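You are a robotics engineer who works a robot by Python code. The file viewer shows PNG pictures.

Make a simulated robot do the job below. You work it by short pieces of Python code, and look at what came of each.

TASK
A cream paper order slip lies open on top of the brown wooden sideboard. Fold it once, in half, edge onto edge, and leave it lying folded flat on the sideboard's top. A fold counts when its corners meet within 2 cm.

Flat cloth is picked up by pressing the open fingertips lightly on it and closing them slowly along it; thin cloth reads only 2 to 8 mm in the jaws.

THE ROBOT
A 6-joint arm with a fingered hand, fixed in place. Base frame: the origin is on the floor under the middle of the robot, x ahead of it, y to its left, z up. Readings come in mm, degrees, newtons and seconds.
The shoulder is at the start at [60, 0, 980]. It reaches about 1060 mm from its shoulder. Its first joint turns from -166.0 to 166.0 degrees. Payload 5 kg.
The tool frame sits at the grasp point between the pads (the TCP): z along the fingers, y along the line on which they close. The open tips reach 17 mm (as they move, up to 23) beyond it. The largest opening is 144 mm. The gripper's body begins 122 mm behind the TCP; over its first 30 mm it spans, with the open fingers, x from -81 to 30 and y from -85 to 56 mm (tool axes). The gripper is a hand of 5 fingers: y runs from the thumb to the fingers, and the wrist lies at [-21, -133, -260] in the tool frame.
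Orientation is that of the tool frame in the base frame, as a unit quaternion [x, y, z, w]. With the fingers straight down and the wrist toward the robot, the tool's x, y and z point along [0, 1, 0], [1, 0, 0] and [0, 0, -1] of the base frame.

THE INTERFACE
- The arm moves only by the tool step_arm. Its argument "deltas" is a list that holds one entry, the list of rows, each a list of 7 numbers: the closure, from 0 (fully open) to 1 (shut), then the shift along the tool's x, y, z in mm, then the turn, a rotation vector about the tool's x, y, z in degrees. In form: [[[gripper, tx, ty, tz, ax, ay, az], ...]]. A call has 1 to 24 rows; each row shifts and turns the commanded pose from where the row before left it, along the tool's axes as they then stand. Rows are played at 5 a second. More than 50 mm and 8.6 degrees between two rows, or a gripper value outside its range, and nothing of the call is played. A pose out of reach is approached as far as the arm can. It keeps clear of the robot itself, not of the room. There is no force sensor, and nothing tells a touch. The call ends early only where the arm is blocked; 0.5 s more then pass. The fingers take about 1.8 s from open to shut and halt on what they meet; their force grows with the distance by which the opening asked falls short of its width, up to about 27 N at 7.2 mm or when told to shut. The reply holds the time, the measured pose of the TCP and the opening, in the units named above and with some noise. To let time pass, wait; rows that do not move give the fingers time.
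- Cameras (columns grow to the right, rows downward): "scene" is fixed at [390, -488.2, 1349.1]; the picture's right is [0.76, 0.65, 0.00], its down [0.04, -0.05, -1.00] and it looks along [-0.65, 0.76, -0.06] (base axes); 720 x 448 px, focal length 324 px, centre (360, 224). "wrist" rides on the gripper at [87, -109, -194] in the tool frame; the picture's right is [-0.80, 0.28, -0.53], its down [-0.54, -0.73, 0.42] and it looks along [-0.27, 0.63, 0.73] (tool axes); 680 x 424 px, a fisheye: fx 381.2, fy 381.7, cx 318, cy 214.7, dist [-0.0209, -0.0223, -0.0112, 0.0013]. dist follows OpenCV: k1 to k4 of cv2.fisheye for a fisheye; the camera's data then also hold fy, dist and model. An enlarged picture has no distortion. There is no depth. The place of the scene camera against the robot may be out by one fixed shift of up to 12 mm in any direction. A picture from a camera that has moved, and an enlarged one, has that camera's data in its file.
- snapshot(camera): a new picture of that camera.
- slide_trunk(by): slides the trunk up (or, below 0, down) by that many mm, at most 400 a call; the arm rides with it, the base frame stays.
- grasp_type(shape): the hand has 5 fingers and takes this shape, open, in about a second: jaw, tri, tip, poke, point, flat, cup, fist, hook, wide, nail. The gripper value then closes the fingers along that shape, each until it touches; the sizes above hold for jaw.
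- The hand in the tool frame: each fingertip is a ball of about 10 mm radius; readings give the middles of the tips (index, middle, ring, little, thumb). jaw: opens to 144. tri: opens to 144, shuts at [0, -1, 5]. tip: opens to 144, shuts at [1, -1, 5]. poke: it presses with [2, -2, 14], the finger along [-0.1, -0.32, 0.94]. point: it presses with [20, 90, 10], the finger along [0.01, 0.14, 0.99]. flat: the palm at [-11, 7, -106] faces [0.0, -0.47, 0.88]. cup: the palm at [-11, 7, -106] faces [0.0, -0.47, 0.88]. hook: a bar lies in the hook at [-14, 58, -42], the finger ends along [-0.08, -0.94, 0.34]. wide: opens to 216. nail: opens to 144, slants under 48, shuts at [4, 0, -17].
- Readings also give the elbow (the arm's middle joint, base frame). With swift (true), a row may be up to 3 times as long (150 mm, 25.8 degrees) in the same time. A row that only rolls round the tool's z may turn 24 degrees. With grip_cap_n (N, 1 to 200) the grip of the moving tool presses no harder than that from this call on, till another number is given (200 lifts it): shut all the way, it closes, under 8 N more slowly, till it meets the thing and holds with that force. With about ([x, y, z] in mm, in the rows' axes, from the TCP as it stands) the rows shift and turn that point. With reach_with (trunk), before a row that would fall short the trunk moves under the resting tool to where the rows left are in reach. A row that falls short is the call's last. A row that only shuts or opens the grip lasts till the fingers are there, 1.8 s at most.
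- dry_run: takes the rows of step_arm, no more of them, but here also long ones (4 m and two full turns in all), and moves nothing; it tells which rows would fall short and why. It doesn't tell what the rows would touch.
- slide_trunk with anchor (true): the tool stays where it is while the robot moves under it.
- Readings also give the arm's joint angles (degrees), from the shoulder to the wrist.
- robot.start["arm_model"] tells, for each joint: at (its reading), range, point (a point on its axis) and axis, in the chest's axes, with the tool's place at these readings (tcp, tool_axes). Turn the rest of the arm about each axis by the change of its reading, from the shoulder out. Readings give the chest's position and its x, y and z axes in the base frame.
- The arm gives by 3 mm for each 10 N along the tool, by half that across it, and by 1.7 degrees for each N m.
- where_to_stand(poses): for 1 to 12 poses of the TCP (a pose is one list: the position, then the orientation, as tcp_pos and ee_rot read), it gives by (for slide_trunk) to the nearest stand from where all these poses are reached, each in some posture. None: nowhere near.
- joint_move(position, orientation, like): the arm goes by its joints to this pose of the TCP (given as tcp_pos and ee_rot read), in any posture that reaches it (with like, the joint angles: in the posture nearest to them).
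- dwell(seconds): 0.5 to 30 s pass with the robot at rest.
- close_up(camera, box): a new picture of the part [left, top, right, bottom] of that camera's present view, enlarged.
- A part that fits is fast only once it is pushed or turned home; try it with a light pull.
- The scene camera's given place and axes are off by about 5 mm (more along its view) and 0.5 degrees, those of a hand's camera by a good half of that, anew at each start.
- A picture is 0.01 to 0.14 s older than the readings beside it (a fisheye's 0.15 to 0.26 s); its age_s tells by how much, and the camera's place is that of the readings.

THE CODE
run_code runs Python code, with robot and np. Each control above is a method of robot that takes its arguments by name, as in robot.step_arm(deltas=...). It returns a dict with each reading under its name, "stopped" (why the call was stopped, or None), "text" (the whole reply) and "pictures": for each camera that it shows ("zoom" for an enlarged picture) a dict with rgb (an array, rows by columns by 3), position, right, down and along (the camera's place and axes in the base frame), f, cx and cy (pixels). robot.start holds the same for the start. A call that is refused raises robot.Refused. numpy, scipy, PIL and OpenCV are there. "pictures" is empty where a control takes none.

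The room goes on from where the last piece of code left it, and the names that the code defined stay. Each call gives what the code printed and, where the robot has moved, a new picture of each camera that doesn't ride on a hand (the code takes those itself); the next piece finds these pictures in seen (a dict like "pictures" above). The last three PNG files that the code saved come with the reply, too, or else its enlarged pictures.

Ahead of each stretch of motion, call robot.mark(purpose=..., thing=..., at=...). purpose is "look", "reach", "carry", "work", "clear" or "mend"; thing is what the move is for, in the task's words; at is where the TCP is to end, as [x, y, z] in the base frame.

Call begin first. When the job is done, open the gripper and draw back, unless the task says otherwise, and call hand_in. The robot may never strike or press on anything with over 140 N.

Request:
begin()

```text
The code runs in /workdir/runs/start0.
t: 0.0
tcp_pos: [-243.2, 572.3, 1004.9]
ee_rot: [0.707, 0.708, 0.0, -0.002]
finger_gap: 143.5
shape: jaw
fingertips: [[9.0, 81.0, 5.7], [-15.5, 82.6, 6.7], [-39.1, 83.1, -0.3], [-61.4, 80.0, -26.1], [-0.4, -82.8, 3.6]]
joint angles: [-128.4, 50.4, 0.0, 32.2, -106.3, 163.7, 44.2]
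elbow: [-124.7, 231.5, 1173.1]
trunk travel left (down, up): [-389.0, 201.0]
chest position: [-0.9, 2.7, 979.2]
chest axes: [[1.0, 0.0, 0.0016], [0.0, 1.0, -0.0021], [-0.0016, 0.0021, 1.0]]
at 0 s; pictures: scene
```

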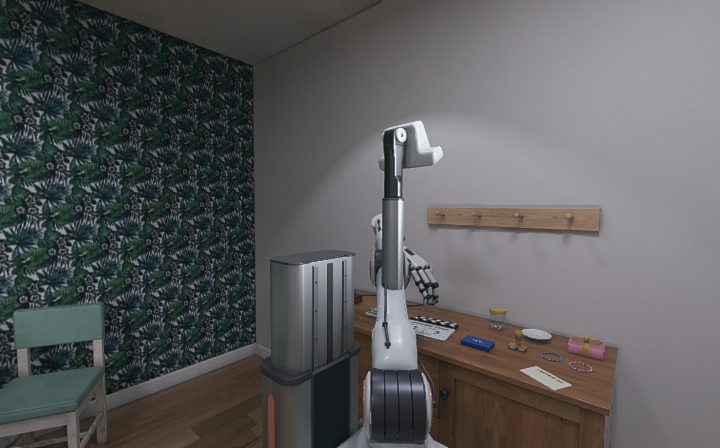

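```python
print({k:v for k,v in robot.start.items() if k not in('pictures','text')})
print({k:{a:b for a,b in v.items() if a!='rgb'} for k,v in robot.start['pictures'].items()})
z=robot.close_up(camera='scene',box=[480,310,630,420])
print({a:b for a,b in z['pictures']['zoom'].items() if a!='rgb'})
z2=robot.close_up(camera='scene',box=[340,250,640,440])
w=robot.snapshot(camera='wrist')
from PIL import Image
Image.fromarray(z['pictures']['zoom']['rgb']).save('a.png')
Image.fromarray(z2['pictures']['zoom']['rgb']).save('b.png')
Image.fromarray(w['pictures']['wrist']['rgb']).save('c.png')
print({a:b for a,b in w['pictures']['wrist'].items() if a!='rgb'})
```

```text
{'stopped': None, 't': 0.0, 'tcp_pos': [-243.2, 572.3, 1004.9], 'ee_rot': [0.707, 0.708, 0.0, -0.002], 'finger_gap': 143.5, 'shape': 'jaw', 'fingertips': [[9.0, 81.0, 5.7], [-15.5, 82.6, 6.7], [-39.1, 83.1, -0.3], [-61.4, 80.0, -26.1], [-0.4, -82.8, 3.6]], 'joint angles': [-128.4, 50.4, 0.0, 32.2, -106.3, 163.7, 44.2], 'elbow': [-124.7, 231.5, 1173.1], 'trunk travel left (down, up)': [-389.0, 201.0], 'chest position': [-0.9, 2.7, 979.2], 'chest axes': [[1.0, 0.0, 0.0016], [0.0, 1.0, -0.0021], [-0.0016, 0.0021, 1.0]], 'arm_model': {'at': [-128.44, 50.37, 0.0, 32.24, -106.3, 163.67, 44.22], 'range': [[-164.0, 164.0], [-84.0, 118.0], [0.0, 0.0], [2.0, 147.0], [-164.0, 164.0], [-164.0, 164.0], [-172.0, 172.0]], 'point': [[61.3, -1.7, -171.5], [61.6, -2.1, 0.1], [10.9, 61.8, 68.0], [-123.0, 230.4, 196.4], [-200.7, 328.4, 252.4], [-372.6, 545.0, 289.0], [-330.8, 545.4, 232.9]], 'axis': [[-0.0016, 0.0021, -1.0], [-0.7833, -0.6217, -0.0001], [0.0, 0.0, 0.0], [-0.7833, -0.6217, -0.0001], [-0.6163, 0.7765, 0.1312], [-0.1857, 0.6249, -0.7583], [0.5981, 0.0056, -0.8014]], 'slides': [False, False, False, False, False, False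, False], 'tcp': [-240.6, 568.0, 28.4], 'tool_axes': [[-0.0013, 1.0, 0.0061], [1.0, 0.0013, -0.0047], [-0.0047, 0.0061, -1.0]]}}
{'scene': {'position': array([ 390. , -488.2, 1349.1]), 'right': array([0.7631, 0.6463, 0.    ]), 'down': array([ 0.0384, -0.0454, -0.9982]), 'along': array([-0.6451,  0.7617, -0.0595]), 'f': 324.5, 'cx': 360.0, 'cy': 224.0, 'age_s': 0.101}, 'wrist': {'position': array([-352.8,  656.5, 1198.7]), 'right': array([ 0.2866, -0.7976,  0.5308]), 'down': array([-0.7255, -0.5426, -0.4235]), 'along': array([ 0.6258, -0.2637, -0.7341]), 'f': 381.2, 'cx': 318.0, 'cy': 214.7, 'fy': 381.7, 'dist': array([-0.0209, -0.0223, -0.0112,  0.0013]), 'model': 'fisheye', 'age_s': 0.199}}
{'position': array([ 390. , -488.2, 1349.1]), 'right': array([0.7631, 0.6463, 0.    ]), 'down': array([ 0.0384, -0.0454, -0.9982]), 'along': array([-0.6451,  0.7617, -0.0595]), 'f': 1321.5, 'cx': -434.2, 'cy': -350.3, 'age_s': 0.101}
{'position': array([-352.8,  656.5, 1198.7]), 'right': array([ 0.2866, -0.7976,  0.5308]), 'down': array([-0.7255, -0.5426, -0.4235]), 'along': array([ 0.6258, -0.2637, -0.7341]), 'f': 381.2, 'cx': 318.0, 'cy': 214.7, 'fy': 381.7, 'dist': array([-0.0209, -0.0223, -0.0112,  0.0013]), 'model': 'fisheye', 'age_s': 0.199}
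at 0 s; pictures: a.png, b.png, c.png
```

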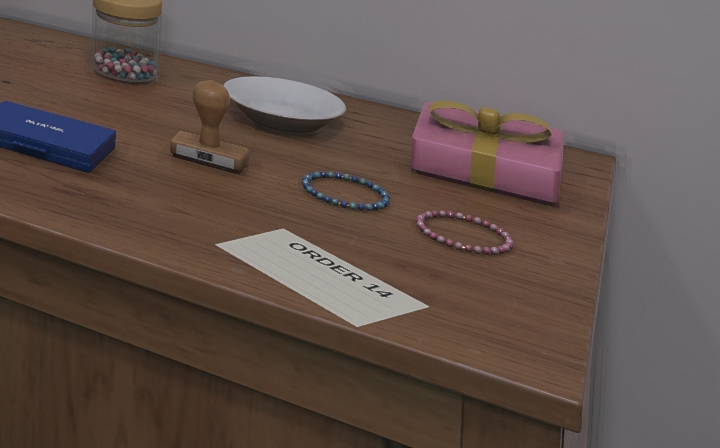

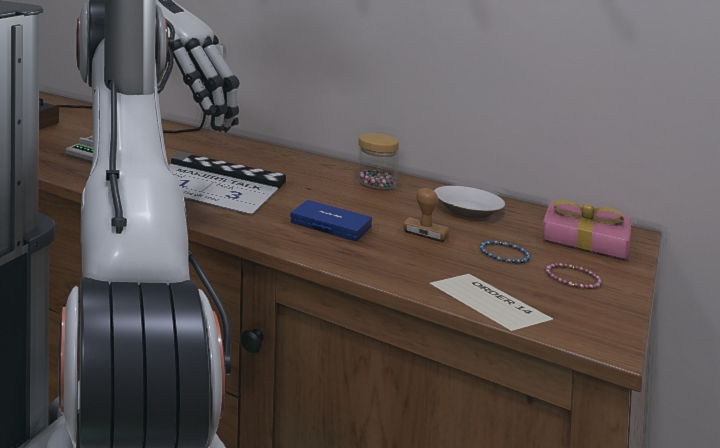

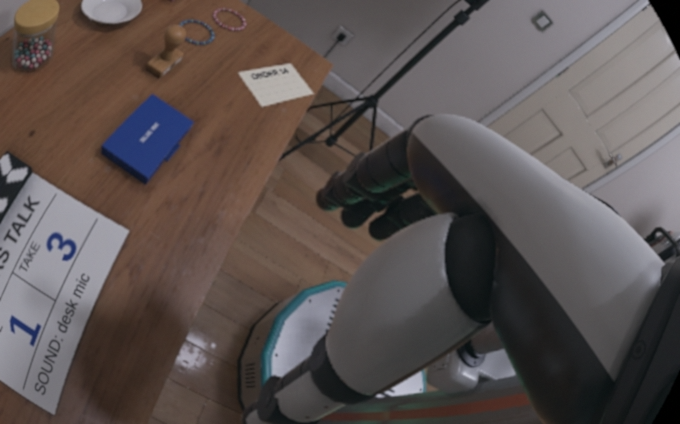

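```python
zs=robot.close_up(camera='scene',box=[510,350,590,400])['pictures']['zoom']
zw=robot.close_up(camera='wrist',box=[220,40,340,120])['pictures']['zoom']
for p in (zs,zw): print({a:b for a,b in p.items() if a!='rgb'}, p['rgb'].shape)
Image.fromarray(zs['rgb']).save('a.png')
Image.fromarray(zw['rgb']).save('b.png')
```

```text
{'position': array([ 390. , -488.2, 1349.1]), 'right': array([0.7631, 0.6463, 0.    ]), 'down': array([ 0.0384, -0.0454, -0.9982]), 'along': array([-0.6451,  0.7617, -0.0595]), 'f': 2907.3, 'cx': -1342.4, 'cy': -1129.0, 'age_s': 0.101} (448, 720, 3)
{'position': array([-352.8,  656.5, 1198.7]), 'right': array([ 0.2866, -0.7976,  0.5308]), 'down': array([-0.7255, -0.5426, -0.4235]), 'along': array([ 0.6258, -0.2637, -0.7341]), 'f': 1948.8, 'cx': 558.0, 'cy': 1083.8, 'age_s': 0.199} (680, 680, 3)
at 0 s; pictures: a.png, b.png
```

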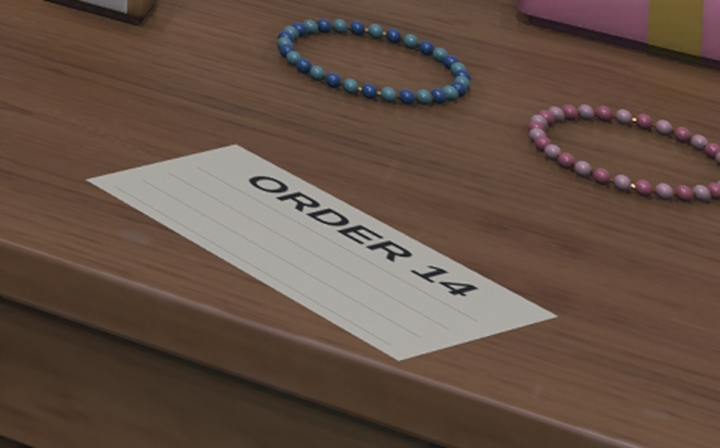

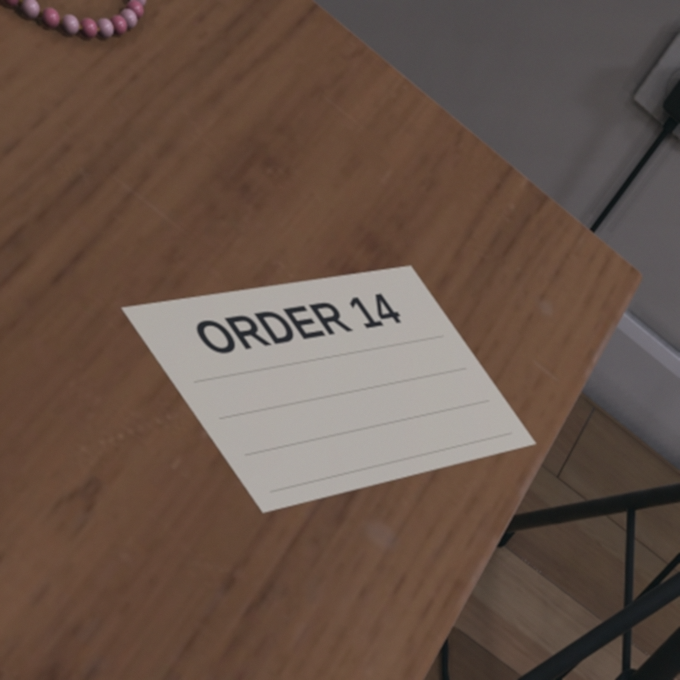

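```python
import cv2
def ray(p,u,v):
    if p.get('model')=='fisheye':
        K=np.array([[p['f'],0,p['cx']],[0,p['fy'],p['cy']],[0,0,1]])
        x,y=cv2.fisheye.undistortPoints(np.array([[[u,v]]],float),K,np.array(p['dist']))[0,0]
    else:
        x,y=(u-p['cx'])/p['f'],(v-p['cy'])/p['f']
    d=p['along']+x*p['right']+y*p['down']
    return np.array(p['position'],float),d/np.linalg.norm(d)
def tri(rays):
    A=np.zeros((3,3));b=np.zeros(3)
    for o,d in rays:
        M=np.eye(3)-np.outer(d,d);A+=M;b+=M@o
    X=np.linalg.solve(A,b)
    return X,[np.linalg.norm(np.cross(X-o,d)) for o,d in rays]
def onz(p,u,v,z):
    o,d=ray(p,u,v);return o+d*(z-o[2])/d[2]
def proj(p,X):
    X=np.array(X,float)-p['position'];c=np.array([X@p['right'],X@p['down'],X@p['along']])
    if p.get('model')=='fisheye':
        K=np.array([[p['f'],0,p['cx']],[0,p['fy'],p['cy']],[0,0,1]])
        return cv2.fisheye.distortPoints(np.array([[c[:2]/c[2]]]),K,np.array(p['dist']))[0,0]
    return np.array([p['cx']+p['f']*c[0]/c[2],p['cy']+p['f']*c[1]/c[2]])
S={'TL':(237,144.5),'TR':(557.5,316.5),'BR':(399.5,360.5),'BL':(85.5,180)}
W={'TL':(121.5,307.5),'TR':(411.5,265.5),'BR':(536,443.5),'BL':(263,512.5)}
C={}
for k in S:
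    X,e=tri([ray(zs,*S[k]),ray(zw,*W[k])]);C[k]=X;print(k,X.round(1),np.round(e,1))
ks=list(S)
for i in range(4): print(ks[i],ks[(i+1)%4],np.linalg.norm(C[ks[i]]-C[ks[(i+1)%4]]))
z1=z['pictures']['zoom']
print(tri([ray(z1,582,405),ray(zw,641,272)]))
for zz in (820,830,840,850,860,870,880):
    for p,D in((zs,S),(zw,W)):
        P=[onz(p,*D[k],zz) for k in ks]
        print(zz,np.round([np.linalg.norm(P[i]-P[(i+1)%4]) for i in range(4)],1),np.mean(P,0).round(1))
```

```text
TL [150.9 734.1 793.5] [0. 0.]
TR [263.  672.6 794.2] [0.5 0.5]
BR [226.5 605.1 794.5] [0.1 0.1]
BL [113.9 666.1 793.9] [0.3 0.3]
TL TR 127.88160238932566
TR BR 76.70744959599016
BR BL 128.0707189563993
BL TL 77.47793450250677
(array([358.3363155 , 601.8735438 , 792.96517344]), [np.float64(0.9822243157556456), np.float64(0.9822243157554857)])
820 [121.4  71.4 121.6  72.7] [198.1 615.2 820. ]
820 [121.   72.4 120.7  72.5] [153.9 668.6 820. ]
830 [119.1  70.1 119.3  71.3] [201.7 594.4 830. ]
830 [117.8  70.5 117.5  70.6] [140.5 668.3 830. ]
840 [116.8  68.7 117.   69.9] [205.3 573.5 840. ]
840 [114.6  68.6 114.3  68.7] [127.1 668.  840. ]
850 [114.5  67.4 114.7  68.6] [208.9 552.6 850. ]
850 [111.4  66.6 111.1  66.7] [113.8 667.7 850. ]
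860 [112.2  66.  112.4  67.2] [212.6 531.8 860. ]
860 [108.2  64.7 107.9  64.8] [100.4 667.4 860. ]
870 [109.9  64.7 110.1  65.8] [216.2 510.9 870. ]
870 [105.   62.8 104.7  62.9] [ 87. 667. 870.]
880 [107.6  63.3 107.8  64.4] [219.8 490.1 880. ]
880 [101.8  60.9 101.5  61. ] [ 73.6 666.7 880. ]
at 0 s; pictures: none, as the robot has not moved
```

```python
from scipy.spatial.transform import Rotation as Rot, Slerp
ZT=794.
for n,uv in dict(edge1=(0,222),edge2=(300,308),edge3=(580,402),back=(614,155),blue=(346,191),bluefront=(365,209),pink=(465,232),pinkfront=(485,253),stampL=(172,157),stampR=(241,173),inkR=(95,172),inkR2=(115,150)).items():
    print(n,onz(z1,*uv,ZT).round(0))
print([onz(zw,*uv,ZT).round(0) for uv in((420,680),(520,510),(641,272),(315,0))])
ctr=np.mean(list(C.values()),0)
u=(C['TR']-C['TL']+C['BR']-C['BL']);u[2]=0;u/=np.linalg.norm(u);v=np.array([-u[1],u[0],0]);print(ctr,u,v)
def ori(u,tilt=0):
    v=np.array([-u[1],u[0],0])
    R=np.column_stack([v,u,[0,0,-1]])
    return Rot.from_matrix(R)*Rot.from_rotvec([np.radians(tilt),0,0])
cmdP=np.array(robot.start['tcp_pos']);cmdR=Rot.from_quat(robot.start['ee_rot']);cmdG=0.
def rows_for(way,P=None,R=None):
    P=cmdP.copy() if P is None else P;R=cmdR if R is None else R
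    rows=[]
    for p,r,g in way:
        t=R.inv().apply(np.array(p)-P);a=np.degrees((R.inv()*r).as_rotvec())
        rows.append([float(g)]+[float(x) for x in t]+[float(x) for x in a]);P=np.array(p,float);R=r
    return rows
for tl in (40,-40): print(tl,ori(u,tl).as_matrix().round(2))
way=[(ctr+[0,0,110],ori(u),.7),(ctr+[0,0,20],ori(u),.7),(ctr+[0,0,80],ori(u),1),(ctr-60*u+[0,0,20],ori(u,-45),1)]
print(robot.dry_run(deltas=[rows_for(way)])['text'])
way[-1]=(ctr+40*u+[0,0,20],ori(u,45),1)
print(robot.dry_run(deltas=[rows_for(way)])['text'])
```

```text
edge1 [-36. 589. 794.]
edge2 [189. 607. 794.]
edge3 [357. 601. 794.]
back [ 358. 1093.  794.]
blue [178. 845. 794.]
bluefront [197. 817. 794.]
pink [269. 825. 794.]
pinkfront [286. 795. 794.]
stampL [ 39. 817. 794.]
stampR [ 97. 823. 794.]
inkR [ -7. 738. 794.]
inkR2 [ -8. 798. 794.]
[array([ 94., 600., 794.]), array([192., 599., 794.]), array([358., 602., 794.]), array([359., 755., 794.])]
[188.60519598 669.49889373 794.0018326 ] [ 0.87802029 -0.47862341  0.        ] [0.47862341 0.87802029 0.        ]
40 [[ 0.48  0.67 -0.56]
 [ 0.88 -0.37  0.31]
 [-0.   -0.64 -0.77]]
-40 [[ 0.48  0.67  0.56]
 [ 0.88 -0.37 -0.31]
 [ 0.    0.64 -0.77]]
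would fall short: row 1, 2, 3, 4 (row 1: the arm would meet the robot's body; short by 410.0 mm and 26.0 degrees; no clear posture reaches the last pose from here; it does with the tool turned by [23.0, 11.0, 15.0] degrees about the base axes; with reach_with the robot looks for a place from which the rows are in reach)
fingertips at the last pose, as now bent (base frame): [[194.0, 676.0, 868.0], [184.0, 653.0, 868.0], [170.0, 634.0, 873.0], [141.0, 625.0, 889.0], [87.0, 724.0, 753.0]]
would fall short: row 1, 2, 3, 4 (row 1: the arm would meet the robot's body; short by 410.0 mm and 26.0 degrees; another posture of the arm reaches the last pose; with reach_with the robot looks for a place from which the rows are in reach)
fingertips at the last pose, as now bent (base frame): [[276.0, 631.0, 754.0], [264.0, 609.0, 752.0], [257.0, 587.0, 756.0], [261.0, 559.0, 776.0], [171.0, 678.0, 871.0]]
at 0 s; pictures: scene
```

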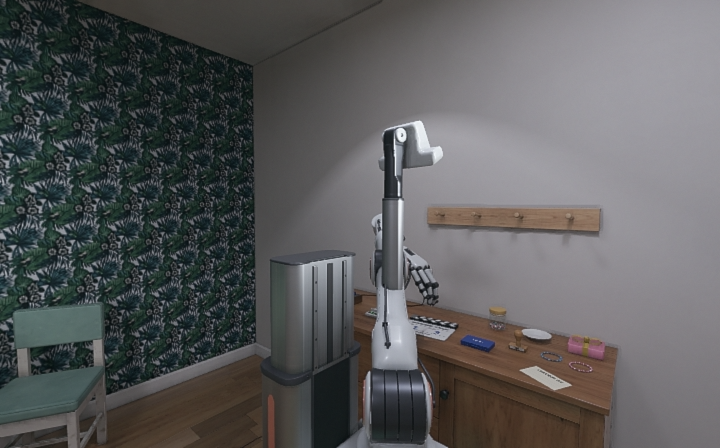

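```python
from scipy.optimize import least_squares
am=robot.start['arm_model'];q0=np.array(am['at']);rng=np.array(am['range'])
chest=np.array(robot.start['chest position']);CA=np.array(robot.start['chest axes']).T
J=[0,1,3,4,5,6]
def fk(q,dz=0,pts=False):
    R=np.eye(3);t=np.zeros(3);out=[]
    for i in J:
        a=np.array(am['axis'][i]);a=a/np.linalg.norm(a);p=np.array(am['point'][i])
        out.append(CA@(R@p+t)+chest+[0,0,dz])
        Ri=Rot.from_rotvec(a*np.radians(q[i]-q0[i])).as_matrix()
        t=t+R@(p-Ri@p);R=R@Ri
    P=CA@(R@np.array(am['tcp'])+t)+chest+[0,0,dz];RR=Rot.from_matrix(CA@R@np.array(am['tool_axes']).T)
    return (P,RR,out) if pts else (P,RR)
print(fk(q0)[0],fk(q0)[1].as_quat())
def ik(P,R,qi,dz=0):
    def f(x):
        q=np.zeros(7);q[J]=x;p,r=fk(q,dz)
        return np.r_[p-P,300*(r*R.inv()).as_rotvec()]
    s=least_squares(f,np.clip(qi[J],rng[J,0]+.01,rng[J,1]-.01),bounds=(rng[J,0],rng[J,1]),max_nfev=60)
    q=np.zeros(7);q[J]=s.x;return q,np.linalg.norm(s.fun)
def allik(P,R,dz=0,n=30):
    rs=np.random.RandomState(0);sol=[]
    for k in range(n):
        qi=q0.copy() if k==0 else np.array([rs.uniform(-140,-30),rs.uniform(0,100),0,rs.uniform(10,120),*rs.uniform(-160,160,3)])
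        q,e=ik(P,R,qi,dz)
        if e<1 and not any(np.abs(q-s).max()<2 for s in sol): sol.append(q)
    return sol
for sg in (1,-1):
  for tl in (0,40,-40):
    print(sg,tl,[s.round(0).tolist() for s in allik(ctr+[0,0,30],ori(sg*u,tl),n=20)])
```

```text
[-241.54544  570.75964 1006.02224] [ 7.06644779e-01  7.07563957e-01  3.17337831e-04 -2.51026671e-03]
1 0 [[-90.0, 54.0, 0.0, 52.0, -70.0, 115.0, 84.0]]
1 40 [[-74.0, 38.0, 0.0, 75.0, -19.0, 79.0, 79.0], [-74.0, 38.0, 0.0, 75.0, -155.0, -79.0, -56.0]]
1 -40 []
-1 0 [[-68.0, 45.0, 0.0, 67.0, 17.0, 82.0, -122.0], [-68.0, 45.0, 0.0, 67.0, -117.0, -82.0, 105.0]]
-1 40 [[-84.0, 55.0, 0.0, 46.0, -32.0, 96.0, -96.0], [-84.0, 55.0, 0.0, 46.0, -154.0, -96.0, 142.0]]
-1 -40 [[-56.0, 56.0, 0.0, 69.0, 43.0, 105.0, -159.0], [-56.0, 56.0, 0.0, 69.0, -71.0, -105.0, 87.0]]
at 0 s; pictures: none, as the robot has not moved
```

```python
def lin(P0,R0,P1,R1,g0,g1,n,ease=False):
    sl=Slerp([0,1],Rot.concatenate([R0,R1]));out=[]
    for k in range(1,n+1):
        s=k/n
        if ease: s=0.5*s+0.5*(3*s*s-2*s**3)
        out.append((P0+(np.array(P1)-P0)*s,sl(s),g0+(g1-g0)*s))
    return out
H=ctr+[0,0,110]
way=lin(cmdP,cmdR,H,ori(u),0,.7,14)
q=q0.copy()
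for p,r,g in way:
    q,e=ik(p,r,q);print(p.round(0),q.round(0),round(e,1))
print(robot.dry_run(deltas=[rows_for(way)])['text'])
print(robot.where_to_stand(poses=[list(ctr+[0,0,20])+list(ori(u).as_quat()),list(ctr+30*u+[0,0,20])+list(ori(u,40).as_quat())])['text'])
zz=robot.close_up(camera='scene',box=[240,100,520,448])
```

```text
[-212.  579.  998.] [-126.   47.    0.   39.  -96.  153.   55.] 0.0
[-182.  586.  990.] [-123.   45.    0.   44.  -90.  147.   62.] 0.0
[-151.  593.  983.] [-121.   43.    0.   49.  -86.  142.   66.] 0.0
[-120.  600.  976.] [-118.   41.    0.   52.  -83.  138.   69.] 0.0
[-89. 607. 969.] [-115.   41.    0.   54.  -81.  135.   72.] 0.0
[-58. 614. 962.] [-112.   40.    0.   56.  -79.  132.   73.] 0.0
[-27. 621. 954.] [-109.   40.    0.   57.  -78.  130.   75.] 0.0
[  4. 628. 947.] [-107.   41.    0.   57.  -77.  129.   75.] 0.0
[ 34. 635. 940.] [-104.   41.    0.   57.  -77.  127.   76.] 0.0
[ 65. 642. 933.] [-101.   43.    0.   56.  -76.  126.   76.] 0.0
[ 96. 649. 926.] [-98.  44.   0.  54. -76. 126.  76.] 0.0
[127. 656. 918.] [-95.  46.   0.  52. -76. 126.  75.] 0.0
[158. 663. 911.] [-93.  49.   0.  49. -77. 126.  74.] 0.0
[189. 669. 904.] [-90.  52.   0.  44. -78. 127.  72.] 0.0
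would fall short: row 2, 3, 4, 5, 6, 7, 8, 9 (row 2: the arm would meet the robot's body; short by 20.0 mm and 1.0 degrees; another posture of the arm reaches the last pose; with reach_with the robot looks for a place from which the rows are in reach)
fingertips at the last pose, as now bent (base frame): [[265.0, 637.0, 899.0], [254.0, 615.0, 898.0], [244.0, 594.0, 904.0], [231.0, 576.0, 930.0], [117.0, 708.0, 901.0]]
by: 100.0
at 0 s; pictures: scene, 012_zoom.png
```

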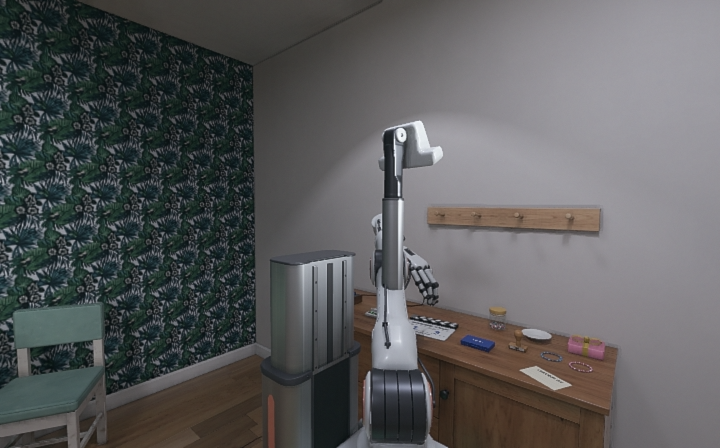

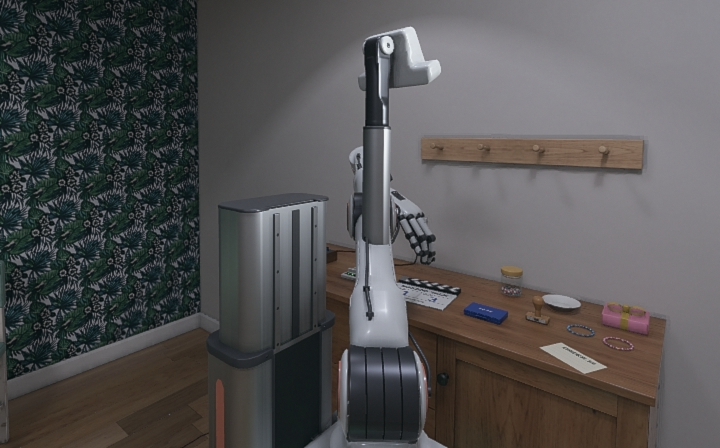

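```python
for dz in (100,150,200):
    print('dz',dz)
    q=q0.copy();qs=[]
    for p,r,g in lin(cmdP+[0,0,dz],cmdR,H,ori(u),0,.7,7):
        q,e=ik(p,r,q,dz);qs.append((q[[1,5]].round(0).tolist(),round(e)))
    print(qs)
    for tl,off,h in ((0,0,20),(0,0,90),(20,0,80),(45,20,60),(45,40,20),(55,40,20),(-30,-40,20),(-45,-40,20)):
        qq,e=ik(ctr+off*u+[0,0,h],ori(u,tl),q,dz);print(tl,off,h,qq.round(0),round(e,1))
```

```text
dz 100
[([44.0, 143.0], 0), ([41.0, 132.0], 0), ([41.0, 124.0], 0), ([42.0, 119.0], 0), ([44.0, 115.0], 0), ([49.0, 112.0], 0), ([55.0, 112.0], 0)]
0 0 20 [-90.  61.   0.  55. -64. 102.  96.] 0.0
0 0 90 [-90.  56.   0.  54. -67. 110.  89.] 0.0
20 0 80 [-83.  46.   0.  68. -42.  87.  92.] 0.0
45 20 60 [-70.  42.   0.  80.  -9.  67.  75.] 0.0
45 40 20 [-69.  45.   0.  81.  -7.  62.  74.] 0.0
55 40 20 [-64.  46.   0.  82.   6.  62.  62.] 0.0
-30 -40 20 [-100.   91.    0.   12. -119.  153.   56.] 27.4
-45 -40 20 [-102.   94.    0.   13. -141.  164.   45.] 52.1
dz 150
[([44.0, 141.0], 0), ([41.0, 129.0], 0), ([41.0, 121.0], 0), ([43.0, 115.0], 0), ([46.0, 110.0], 0), ([51.0, 107.0], 0), ([58.0, 106.0], 0)]
0 0 20 [-90.  65.   0.  54. -62.  98.  99.] 0.0
0 0 90 [-90.  59.   0.  55. -65. 104.  94.] 0.0
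20 0 80 [-83.  50.   0.  69. -40.  81.  96.] 0.0
45 20 60 [-70.  46.   0.  80.  -7.  61.  76.] 0.0
45 40 20 [-69.  50.   0.  81.  -5.  57.  75.] 0.0
55 40 20 [-64.  51.   0.  82.   9.  57.  61.] 0.0
-30 -40 20 [-100.   94.    0.   12. -112.  146.   65.] 33.2
-45 -40 20 [-102.   99.    0.   12. -133.  158.   53.] 60.5
dz 200
[([44.0, 139.0], 0), ([42.0, 126.0], 0), ([42.0, 117.0], 0), ([44.0, 111.0], 0), ([48.0, 106.0], 0), ([54.0, 102.0], 0), ([62.0, 101.0], 0)]
0 0 20 [-90.  71.   0.  52. -61.  95. 102.] 0.0
0 0 90 [-90.  63.   0.  55. -63. 100.  98.] 0.0
20 0 80 [-83.  54.   0.  69. -39.  76.  99.] 0.0
45 20 60 [-70.  51.   0.  80.  -4.  56.  77.] 0.0
45 40 20 [-69.  55.   0.  80.  -3.  53.  75.] 0.0
55 40 20 [-64.  56.   0.  80.  11.  53.  60.] 0.0
-30 -40 20 [-100.   98.    0.   12. -106.  140.   73.] 41.1
-45 -40 20 [-102.  102.    0.   12. -125.  150.   63.] 70.9
at 0 s; pictures: none, as the robot has not moved
```

```python
q=q0.copy()
for dz in (40,80,120,160):
    q,e=ik(cmdP,cmdR,q,dz);print(dz,q.round(1),round(e,1))
qh,e=ik(H,ori(u),q,160);print(qh.round(1))
for s in np.linspace(0,1,8):
    p,r=fk(q+(qh-q)*s,160);print(p.round(0),np.degrees((r*cmdR.inv()).as_rotvec()).round(0))
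```

```text
40 [-128.5   48.8    0.    40.8  -89.7  146.7   63.1] 0.0
80 [-128.5   48.2    0.    47.4  -80.7  136.2   74.2] 0.0
120 [-128.5   48.7    0.    52.1  -74.7  128.3   82.1] 0.0
160 [-128.5   49.9    0.    55.5  -70.3  121.7   88.4] 0.0
[-89.9  58.5   0.   54.9 -65.2 105.2  92.9]
[-243.  572. 1005.] [-0. -0. -0.]
[-188.  604.  991.] [-0. -0. -4.]
[-129.  631.  977.] [-0. -0. -8.]
[-68. 651. 963.] [ -0.  -0. -12.]
[ -5. 665. 948.] [ -0.  -0. -16.]
[ 59. 673. 934.] [ -0.  -0. -20.]
[124. 675. 919.] [ -0.  -0. -25.]
[189. 669. 904.] [ -0.  -0. -29.]
at 0 s; pictures: none, as the robot has not moved
```

```python
def show(r):
    print({k:r[k] for k in('t','stopped','tcp_pos','ee_rot','finger_gap','fingertips','joint angles')})
    R=Rot.from_quat(r['ee_rot']);print('tips world',(R.apply(np.array(r['fingertips']))+r['tcp_pos']).round(1).tolist())
    print('err pos',(np.array(r['tcp_pos'])-cmdP).round(1),'rot',np.degrees((R*cmdR.inv()).as_rotvec()).round(2))
def go(way,**kw):
    global cmdP,cmdR,cmdG,last
    r=robot.step_arm(deltas=[rows_for(way)],**kw)
    cmdP,cmdR,cmdG=np.array(way[-1][0],float),way[-1][1],way[-1][2]
    last=r;show(r);return r
robot.mark(purpose='reach',thing='cream paper order slip',at=[float(x) for x in H])
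r=robot.slide_trunk(by=160,anchor=True);print(r['text'])
cmdP=np.array(r['tcp_pos']);cmdR=Rot.from_quat(r['ee_rot'])
way=[]
for k in range(1,14):
    s=k/13;s=.6*s+.4*(3*s*s-2*s**3)
    p,rr=fk(q+(qh-q)*s,160);way.append((p,rr,.7*s))
way[-1]=(H,ori(u),.7)
d=robot.dry_run(deltas=[rows_for(way)]);print(d['text'])
```

```text
t: 3.0
tcp_pos: [-243.5, 571.7, 1003.5]
ee_rot: [0.707, 0.708, 0.0, 0.0]
finger_gap: 143.5
shape: jaw
fingertips: [[9.0, 81.0, 5.7], [-15.5, 82.6, 6.7], [-39.1, 83.1, -0.3], [-61.4, 80.0, -26.1], [-0.4, -82.8, 3.6]]
joint angles: [-128.5, 49.2, 0.0, 56.7, -70.0, 121.1, 89.0]
elbow: [-123.6, 229.2, 1342.0]
trunk travel left (down, up): [-549.0, 41.0]
chest position: [-2.7, 3.0, 1139.6]
chest axes: [[1.0, 0.0, 0.0017], [0.0, 1.0, -0.0022], [-0.0017, 0.0022, 1.0]]
every row is in reach
fingertips at the last pose, as now bent (base frame): [[265.0, 638.0, 900.0], [254.0, 616.0, 899.0], [244.0, 595.0, 905.0], [230.0, 577.0, 931.0], [116.0, 709.0, 902.0]]
at 3 s; pictures: scene
```

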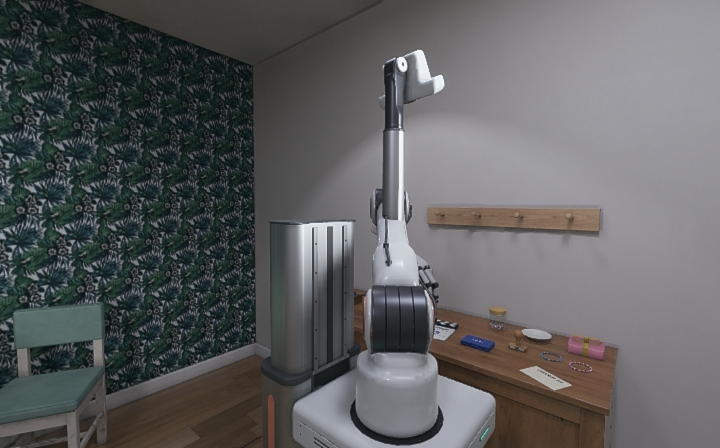

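```python
print(np.abs(np.array(rows_for(way))).max(0))
r=go(way)
w1=robot.snapshot(camera='wrist')['pictures']['wrist']
Image.fromarray(w1['rgb']).save('a.png')
print([proj(w1,C[k]).round(0) for k in ks])
```

```text
[ 0.7        18.4338561  37.55275975  9.49129354  0.08673037  0.15652079
  2.64274965]
{'t': 6.6, 'stopped': None, 'tcp_pos': [188.0, 669.8, 904.7], 'ee_rot': [0.859, 0.512, 0.0, 0.0], 'finger_gap': 40.3, 'fingertips': [[7.9, 31.2, 6.1], [-15.4, 30.2, 6.0], [-39.3, 32.1, 0.2], [-60.7, 34.9, -16.6], [-0.3, -32.0, 4.2]], 'joint angles': [-89.8, 57.5, 0.0, 56.0, -65.0, 104.6, 93.2]}
tips world [[219.2, 661.9, 898.6], [207.2, 641.9, 898.7], [197.5, 620.0, 904.5], [189.8, 599.8, 921.3], [159.7, 684.8, 900.5]]
err pos [-0.6  0.3  0.7] rot [0.   0.   0.19]
[array([174., 370.]), array([236., 246.]), array([303., 287.]), array([257., 410.])]
at 7 s; pictures: scene, a.png
```

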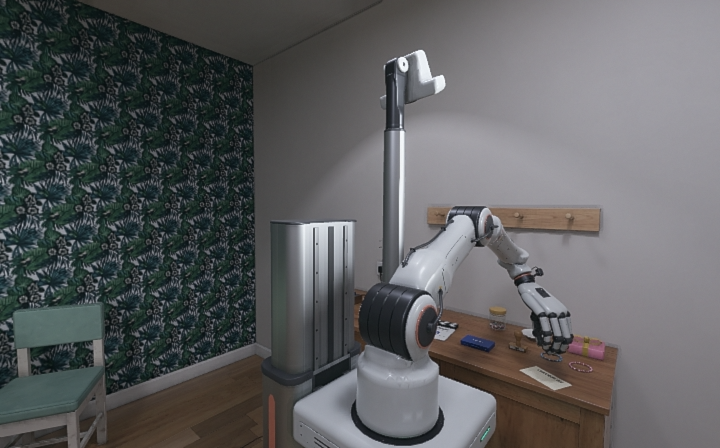

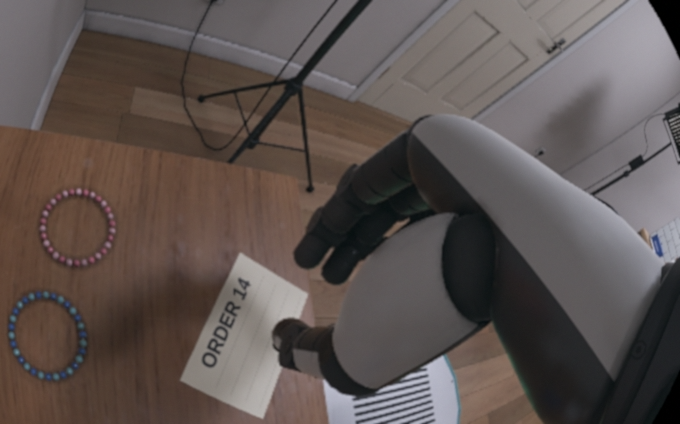

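```python
zw1=robot.close_up(camera='wrist',box=[160,230,360,424])['pictures']['zoom']
zs1=robot.close_up(camera='scene',box=[490,310,610,400])['pictures']['zoom']
Image.fromarray(zw1['rgb']).save('a.png');Image.fromarray(zs1['rgb']).save('b.png')
print({a:b for a,b in zw1.items() if a!='rgb'})
def tipsW(r): return Rot.from_quat(r['ee_rot']).apply(np.array(r['fingertips']))+r['tcp_pos']
print([proj(zw1,t).round(0) for t in tipsW(r)]);print([proj(zs1,t).round(0) for t in tipsW(r)])
print([proj(zw1,C[k]).round(0) for k in ks])
```

```text
{'position': array([ 133.1,  796.3, 1099.4]), 'right': array([-0.1277, -0.8364,  0.533 ]), 'down': array([-0.8964, -0.1326, -0.4228]), 'along': array([ 0.4243, -0.5318, -0.7329]), 'f': 1076.4, 'cx': 545.7, 'cy': -42.7, 'age_s': 0.227}
[array([522.,  65.]), array([598., 118.]), array([690., 153.]), array([804., 167.]), array([466., 331.])]
[array([392., 195.]), array([363., 200.]), array([339., 199.]), array([318., 180.]), array([294., 155.])]
[array([ 85., 451.]), array([309.,  48.]), array([503., 165.]), array([351., 575.])]
at 7 s; pictures: a.png, b.png
```

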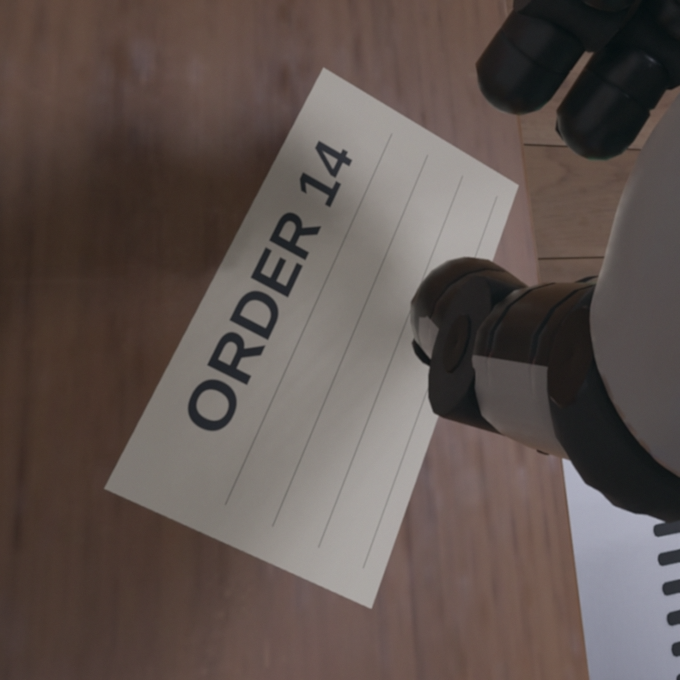

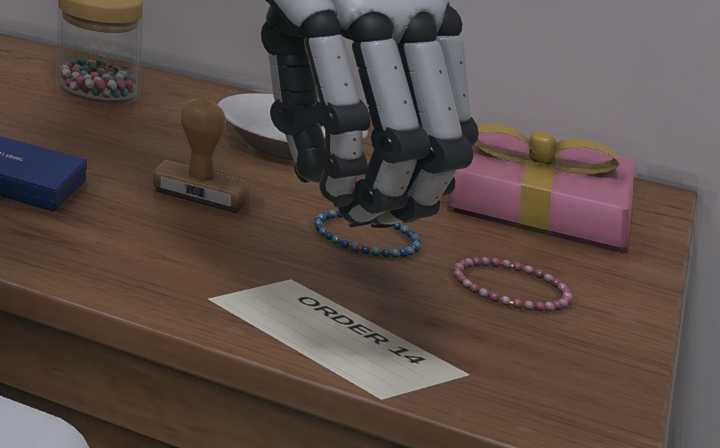

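```python
W1={'TL':(104,488.5),'TR':(323.5,67.5),'BR':(519,185),'BL':(372,608.5)}
for k in ks:
    X,e=tri([ray(zw1,*W1[k]),ray(zw,*W[k])]);print(k,X.round(1),np.round(e,1))
R0=Rot.from_quat(robot.start['ee_rot']);R1=Rot.from_quat(r['ee_rot'])
def adj(p,Rt,x):
    p=dict(p);p['position']=p['position']+Rt.apply(x[:3]);dR=Rot.from_rotvec(Rt.apply(np.radians(x[3:6])))
    for a in('right','down','along'):p[a]=dR.apply(p[a])
    return p
def corners(x):
    c=x[:3];a=x[3];uu=np.array([np.cos(a),np.sin(a),0]);vv=np.array([-uu[1],uu[0],0]);L,Wd=x[4]/2,x[5]/2
    return dict(TL=c-L*uu+Wd*vv,TR=c+L*uu+Wd*vv,BR=c+L*uu-Wd*vv,BL=c-L*uu-Wd*vv)
obsW=[(zw,R0,W),(zw1,R1,W1)]
tipobs=[(zw1,R1,tipsW(r)[0],(513,76)),(zw1,R1,tipsW(r)[1],(596,121))]
stip=[(zs1,tipsW(r)[4],(310,168))]
def res(x):
    cc=corners(x[:6]);o=[]
    for p,Rt,D in obsW:
        pa=adj(p,Rt,x[6:12])
        for k in D:o+=list((proj(pa,cc[k])-D[k])/(p['f']*.0012))
    for p,Rt,X,uv in tipobs:o+=list((proj(adj(p,Rt,x[6:12]),X)-uv)/7)
    for p,X,uv in stip:o+=list((proj(adj(p,Rot.identity(),x[12:18]),X)-uv)/5)
    pa=adj(zs,Rot.identity(),x[12:18])
    for k in S:o+=list((proj(pa,cc[k])-S[k])/1.5)
    o+=list(x[6:9]/2.5)+list(x[9:12]/.3)+list(x[12:15]/8)+list(x[15:18]/.5)
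    return np.array(o)
x0=np.r_[ctr,np.arctan2(u[1],u[0]),128,77,np.zeros(12)]
s=least_squares(res,x0);xf=s.x;print(xf.round(2),np.degrees(xf[3]),s.cost);print(np.sqrt(np.diag(np.linalg.inv(s.jac.T@s.jac))).round(2))
```

```text
TL [141.6 731.9 801.3] [0.9 0.9]
TR [253.2 671.9 801.7] [0.8 0.8]
BR [217.4 605.2 801.5] [1. 1.]
BL [105.8 664.9 801.2] [1. 1.]
[ 1.8072e+02  6.6668e+02  8.0264e+02 -5.0000e-01  1.2701e+02  7.5930e+01
  4.3000e-01  1.2100e+00 -9.1000e-01 -6.0000e-02 -7.0000e-02  2.5000e-01
 -4.8000e+00  1.5700e+00  7.6000e-01  2.5000e-01 -1.0000e-02  2.1000e-01] -28.451436910505162 2.5377911530923565
[1.1  1.44 1.78 0.   0.55 0.43 1.41 1.49 1.79 0.14 0.23 0.1  5.16 5.65
 5.41 0.24 0.25 0.23]
at 7 s; pictures: none, as the robot has not moved
```

```python
ctr=xf[:3].copy();u=np.array([np.cos(xf[3]),np.sin(xf[3]),0]);v=np.array([-u[1],u[0],0]);ZT=ctr[2]
G=ctr+0.7*u+2*v
robot.mark(purpose='reach',thing='cream paper order slip',at=[float(x) for x in G+[0,0,15]])
r2=go(lin(cmdP,cmdR,G+[0,0,25],ori(u,-1.5),cmdG,.76,6,True))
w2=robot.snapshot(camera='wrist')['pictures']['wrist']
zw2=robot.close_up(camera='wrist',box=[170,170,420,420])['pictures']['zoom']
zs2=robot.close_up(camera='scene',box=[500,340,590,400])['pictures']['zoom']
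Image.fromarray(zw2['rgb']).save('a.png');Image.fromarray(zs2['rgb']).save('b.png')
R2=Rot.from_quat(r2['ee_rot']);pa=adj(zw2,R2,xf[6:12])
print({k:proj(pa,c).round(0) for k,c in corners(xf).items()},[proj(pa,t).round(0) for t in tipsW(r2)])
```

```text
{'t': 8.2, 'stopped': None, 'tcp_pos': [181.8, 668.5, 829.1], 'ee_rot': [0.859, 0.512, 0.005, 0.01], 'finger_gap': 34.4, 'fingertips': [[7.8, 27.9, 6.3], [-15.3, 27.7, 5.9], [-39.5, 28.4, -0.2], [-60.4, 30.8, -17.4], [-0.1, -28.3, 4.1]], 'joint angles': [-90.8, 64.7, 0.0, 54.7, -63.6, 99.7, 99.4]}
tips world [[210.2, 662.0, 823.4], [199.0, 641.8, 823.8], [188.0, 620.3, 830.0], [179.8, 600.9, 847.3], [156.9, 681.8, 824.4]]
err pos [-0.5  0.4  1.5] rot [0.02 0.24 0.04]
{'TL': array([122., 495.]), 'TR': array([312.,  99.]), 'BR': array([494., 220.]), 'BL': array([389., 623.])} [array([384., 208.]), array([448., 248.]), array([525., 281.]), array([619., 292.]), array([347., 403.])]
at 8 s; pictures: scene, a.png, b.png
```

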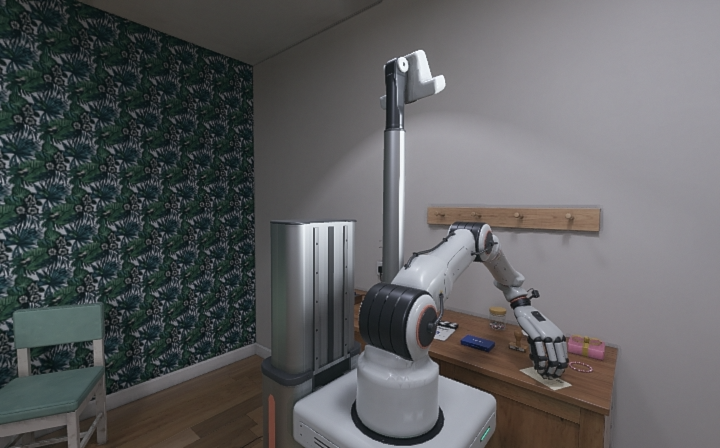

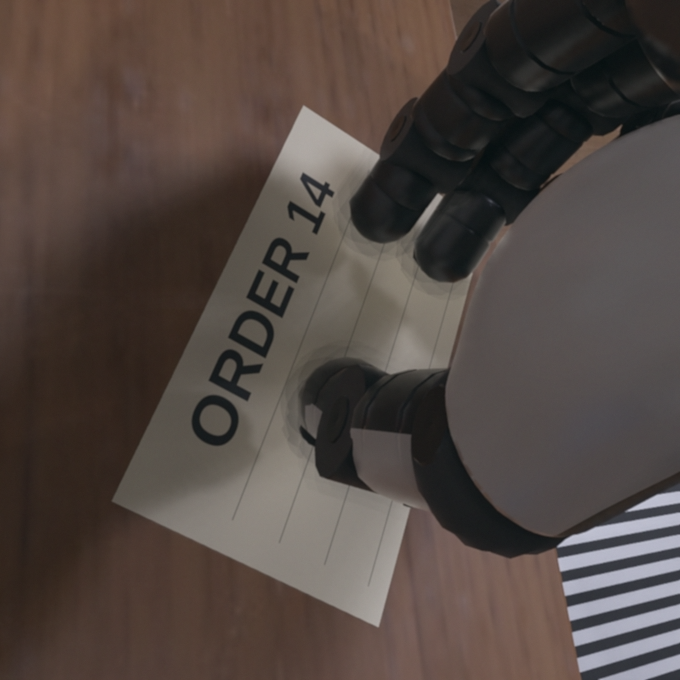

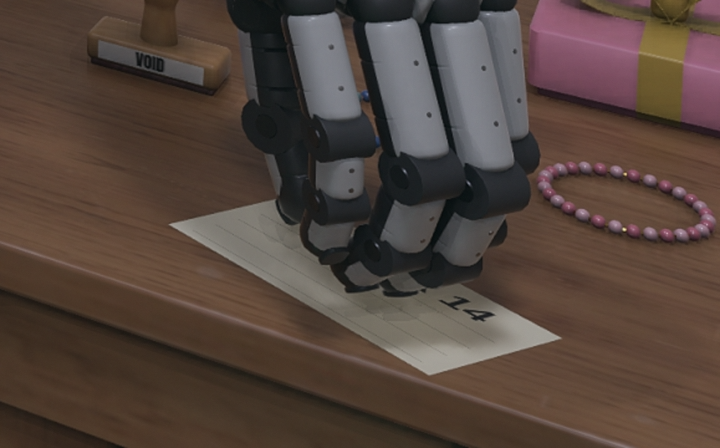

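```python
W2={'TL':(112,500.5),'TR':(303.5,105.5),'BL':(378.5,627.5)}
obsW.append((zw2,R2,W2))
tipobs+= [(zw2,R2,tipsW(r2)[0],(382,211)),(zw2,R2,tipsW(r2)[1],(446,251))]
s=least_squares(res,xf);xf=s.x;print(xf.round(2),np.degrees(xf[3]),s.cost);print(np.sqrt(np.diag(np.linalg.inv(s.jac.T@s.jac))).round(2));print(res(xf).round(1))
for k in W2:
    print(k,tri([ray(zw1,*W1[k]),ray(zw2,*W2[k])]), onz(adj(zw2,R2,xf[6:12]),*W2[k],xf[2]))
r_=robot.dwell(seconds=.5);show(r_)
```

```text
[ 1.8027e+02  6.6776e+02  7.9818e+02 -5.0000e-01  1.2845e+02  7.6960e+01
 -1.0000e-01  3.0100e+00 -4.6400e+00  6.3000e-01  5.4000e-01  5.4000e-01
 -4.9300e+00 -7.4200e+00  1.9600e+00  1.9000e-01  8.0000e-02  9.0000e-02] -28.683387282263336 24.84509333026806
[0.94 1.21 1.49 0.   0.43 0.36 1.19 1.35 1.67 0.08 0.14 0.09 5.03 5.25
 5.42 0.24 0.24 0.22]
[-1.2  1.   0.5 -1.1  1.8 -0.8 -0.3  1.3 -0.9  0.5 -1.3  1.6 -0.8  0.7
 -1.9 -0.2  0.5 -0.   1.8 -1.1  1.3 -1.1  0.8 -0.9 -0.1  0.   0.6 -0.4
  0.6 -0.5 -0.2 -0.8 -0.1 -0.1  0.9 -0.3 -0.9  0.4  0.1  0.1 -0.   1.2
 -1.9  2.1  1.8  1.8 -0.6 -0.9  0.2  0.4  0.2  0.2]
TL (array([142.76767318, 726.10227594, 778.24397108]), [np.float64(0.19969341046207578), np.float64(0.19969341046195793)]) [142.38417386 732.45700565 798.18317794]
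TR (array([261.03191332, 664.02340447, 784.09580341]), [np.float64(0.41031028156854793), np.float64(0.4103102815685672)]) [254.54399563 671.44126935 798.18317794]
BL (array([104.06564694, 654.84844294, 780.7726759 ]), [np.float64(0.1576630597058718), np.float64(0.1576630597058863)]) [105.24703781 665.25865666 798.18317794]
{'t': 8.7, 'stopped': None, 'tcp_pos': [181.9, 668.5, 829.4], 'ee_rot': [0.859, 0.512, 0.005, 0.01], 'finger_gap': 34.4, 'fingertips': [[7.8, 27.9, 6.3], [-15.3, 27.7, 5.9], [-39.5, 28.4, -0.2], [-60.4, 30.8, -17.4], [-0.1, -28.3, 4.1]], 'joint angles': [-90.8, 64.7, 0.0, 54.8, -63.6, 99.6, 99.4]}
tips world [[210.3, 662.0, 823.7], [199.1, 641.8, 824.1], [188.1, 620.3, 830.3], [179.9, 600.9, 847.6], [157.0, 681.8, 824.7]]
err pos [-0.4  0.4  1.8] rot [0.02 0.24 0.04]
at 9 s; pictures: scene
```

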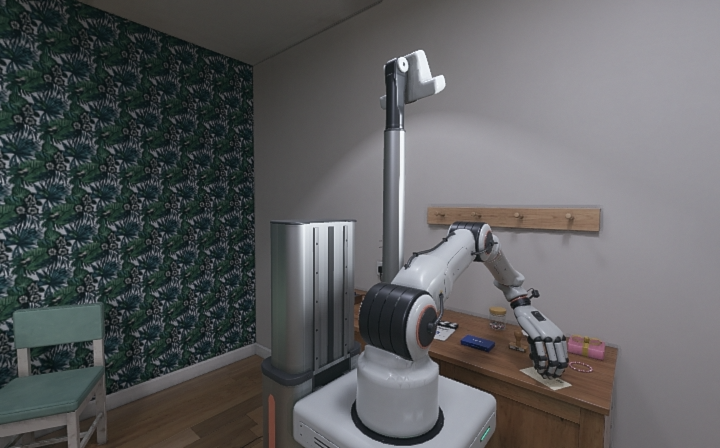

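```python
t0=np.array(r_['fingertips'])
def probe(dz):
    global cmdP,last
    way=[(cmdP+[0,0,-dz],cmdR,cmdG)]
    r=robot.step_arm(deltas=[rows_for(way)]);cmdP=way[0][0];last=r
    e=np.array(r['tcp_pos'])-cmdP;dt=np.array(r['fingertips'])-t0
    er=np.degrees((cmdR.inv()*Rot.from_quat(r['ee_rot'])).as_rotvec())
    print(round(cmdP[2],1),r['tcp_pos'],e.round(1),er.round(2),dt[[0,1,4]].round(1).tolist(),r['stopped'])
    return e,dt
for dz in (8,2.5,2.5,2,2,2):
    e,dt=probe(dz)
    if np.abs(dt[[0,1,4]]).max()>.35 or e[2]>2.8:break
zw3=robot.close_up(camera='wrist',box=[170,170,420,420])['pictures']['zoom']
zs3=robot.close_up(camera='scene',box=[500,340,590,400])['pictures']['zoom']
Image.fromarray(zw3['rgb']).save('a.png');Image.fromarray(zs3['rgb']).save('b.png')
```

```text
819.6 [182.9, 667.5, 819.4] [ 0.6 -0.6 -0.2] [ 0.22 -0.09 -0.05] [[0.0, 0.0, 0.0], [0.0, 0.0, 0.0], [0.0, 0.0, 0.0]] None
817.1 [183.3, 668.2, 818.3] [1.  0.1 1.2] [ 0.22 -0.09 -0.05] [[0.0, 0.0, 0.0], [0.0, 0.0, 0.0], [0.0, 0.0, 0.0]] None
814.6 [182.3, 669.1, 817.8] [0.  1.  3.2] [ 0.32 -0.03 -0.05] [[0.0, 0.0, 0.0], [0.0, 0.0, 0.0], [0.0, 0.0, 0.0]] None
at 10 s; pictures: scene, a.png, b.png
```

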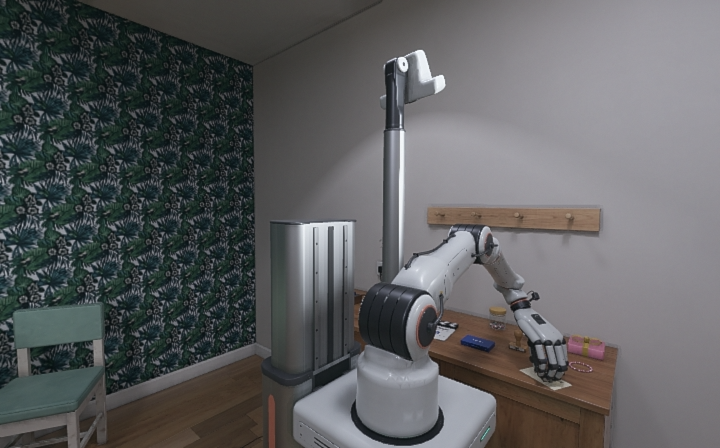

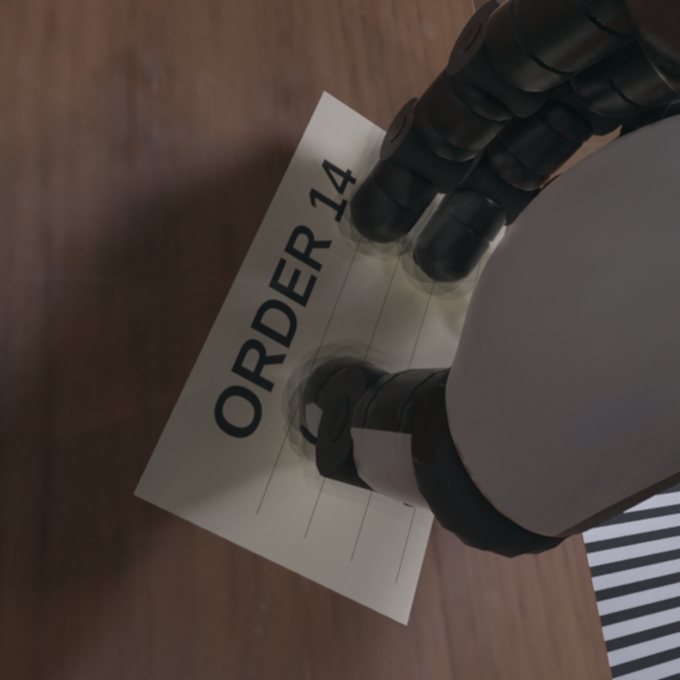

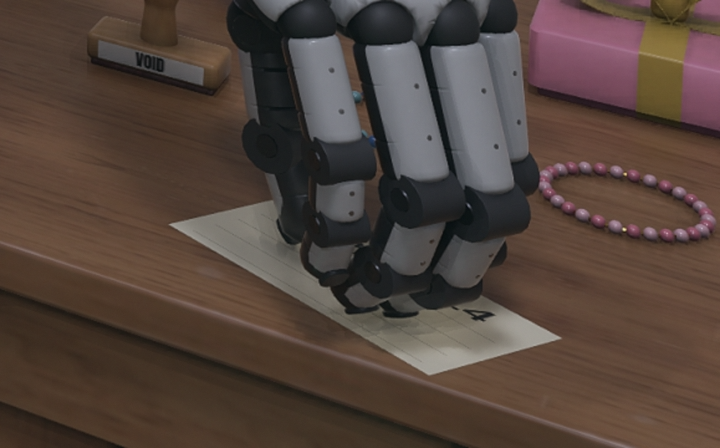

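```python
r3=last;R3=Rot.from_quat(r3['ee_rot'])
zs4=robot.close_up(camera='scene',box=[528,360,568,388])['pictures']['zoom']
im=(np.clip((zs4['rgb']/255.)**.6,0,1)*255).astype('uint8').copy()
W3={'TL':(134,493.5),'TR':(324.5,91),'BL':(407,626)}
for nm,p,D in(('0',zw,W),('1',zw1,W1),('2',zw2,W2),('3',zw3,W3)):
    for zz in (795,802):
        P={k:onz(p,*D[k],zz) for k in D}
        print(nm,zz,round(np.linalg.norm(P['TL']-P['TR']),1),round(np.linalg.norm(P['TL']-P['BL']),1),((P['TR']+P['BL'])/2).round(1))
print(proj(zs3,tipsW(r3)[2])-proj(zs2,tipsW(r2)[2]))
# scene camera shifted so that the slip fits
for zz in (796,799,802):
    P={k:onz(zw3,*W3[k],zz) for k in W3};c3=(P['TR']+P['BL'])/2
    cs=np.mean([onz(zs,*S[k],zz) for k in S],0)
    print(zz,[proj(zs4,t+cs-c3).round(0) for t in tipsW(r3)])
Image.fromarray(im).save('a.png')
```

```text
0 795 129.0 77.3 [187.4 669.4 795. ]
0 802 126.7 75.9 [178.1 669.1 802. ]
1 795 129.7 77.6 [180.9 664.7 795. ]
1 802 126.7 75.9 [179.8 667.8 802. ]
2 795 128.5 77.0 [180. 667. 795.]
2 802 124.4 74.6 [178.2 671.1 802. ]
3 795 129.1 77.5 [180.1 665.1 795. ]
3 802 124.9 74.9 [178.2 669.4 802. ]
[ 0.7618683  26.45930533]
796 [array([484., 259.]), array([398., 279.]), array([312., 274.]), array([245., 213.]), array([204., 127.])]
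799 [array([487., 279.]), array([401., 299.]), array([314., 295.]), array([247., 233.]), array([205., 145.])]
802 [array([490., 299.]), array([404., 320.]), array([316., 315.]), array([248., 253.]), array([206., 163.])]
at 10 s; pictures: a.png
```

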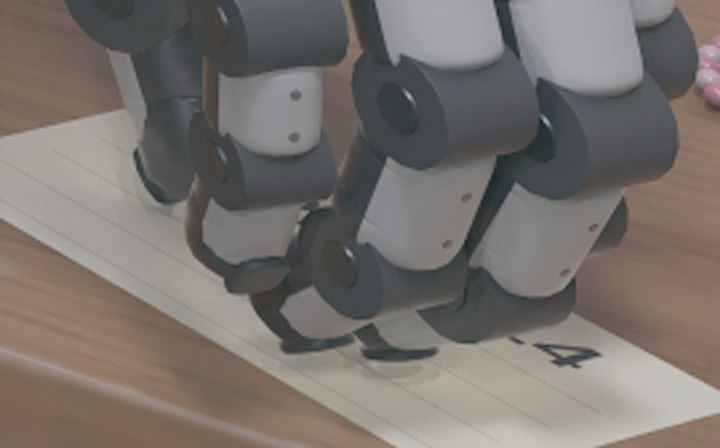

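```python
e,dt=probe(1.5)
print(last['joint angles'],r3['joint angles'])
zs5=robot.close_up(camera='scene',box=[528,360,568,388])['pictures']['zoom']
zw5=robot.close_up(camera='wrist',box=[170,170,420,420])['pictures']['zoom']
def gam(a,g=.6): return (np.clip((a/255.)**g,0,1)*255).astype('uint8')
Image.fromarray(gam(zs5['rgb'])).save('a.png');Image.fromarray(gam(zw5['rgb'])).save('b.png')
def shift(a,b,box):
    l,t,rr,bb=box
    A=cv2.cvtColor(a,cv2.COLOR_RGB2GRAY).astype('float32')[t:bb,l:rr];B=cv2.cvtColor(b,cv2.COLOR_RGB2GRAY).astype('float32')[t:bb,l:rr]
    M=np.eye(2,3,dtype='float32');cv2.findTransformECC(A,B,M,cv2.MOTION_TRANSLATION);return M[:,2].round(2)
print(shift(zs4['rgb'],zs5['rgb'],(350,50,650,280)),shift(zw3['rgb'],zw5['rgb'],(120,300,280,520)))
```

```text
813.1 [182.5, 669.1, 817.4] [0.2 1.  4.3] [ 0.42  0.02 -0.04] [[0.0, 0.0, 0.0], [0.0, 0.0, 0.0], [0.0, 0.0, 0.0]] None
[-90.7, 65.7, 0.0, 54.5, -63.0, 98.4, 100.3] [-90.7, 65.7, 0.0, 54.3, -63.2, 98.7, 100.1]
[0.66 2.51] [ 1.44 -1.99]
at 11 s; pictures: scene, a.png, b.png
```

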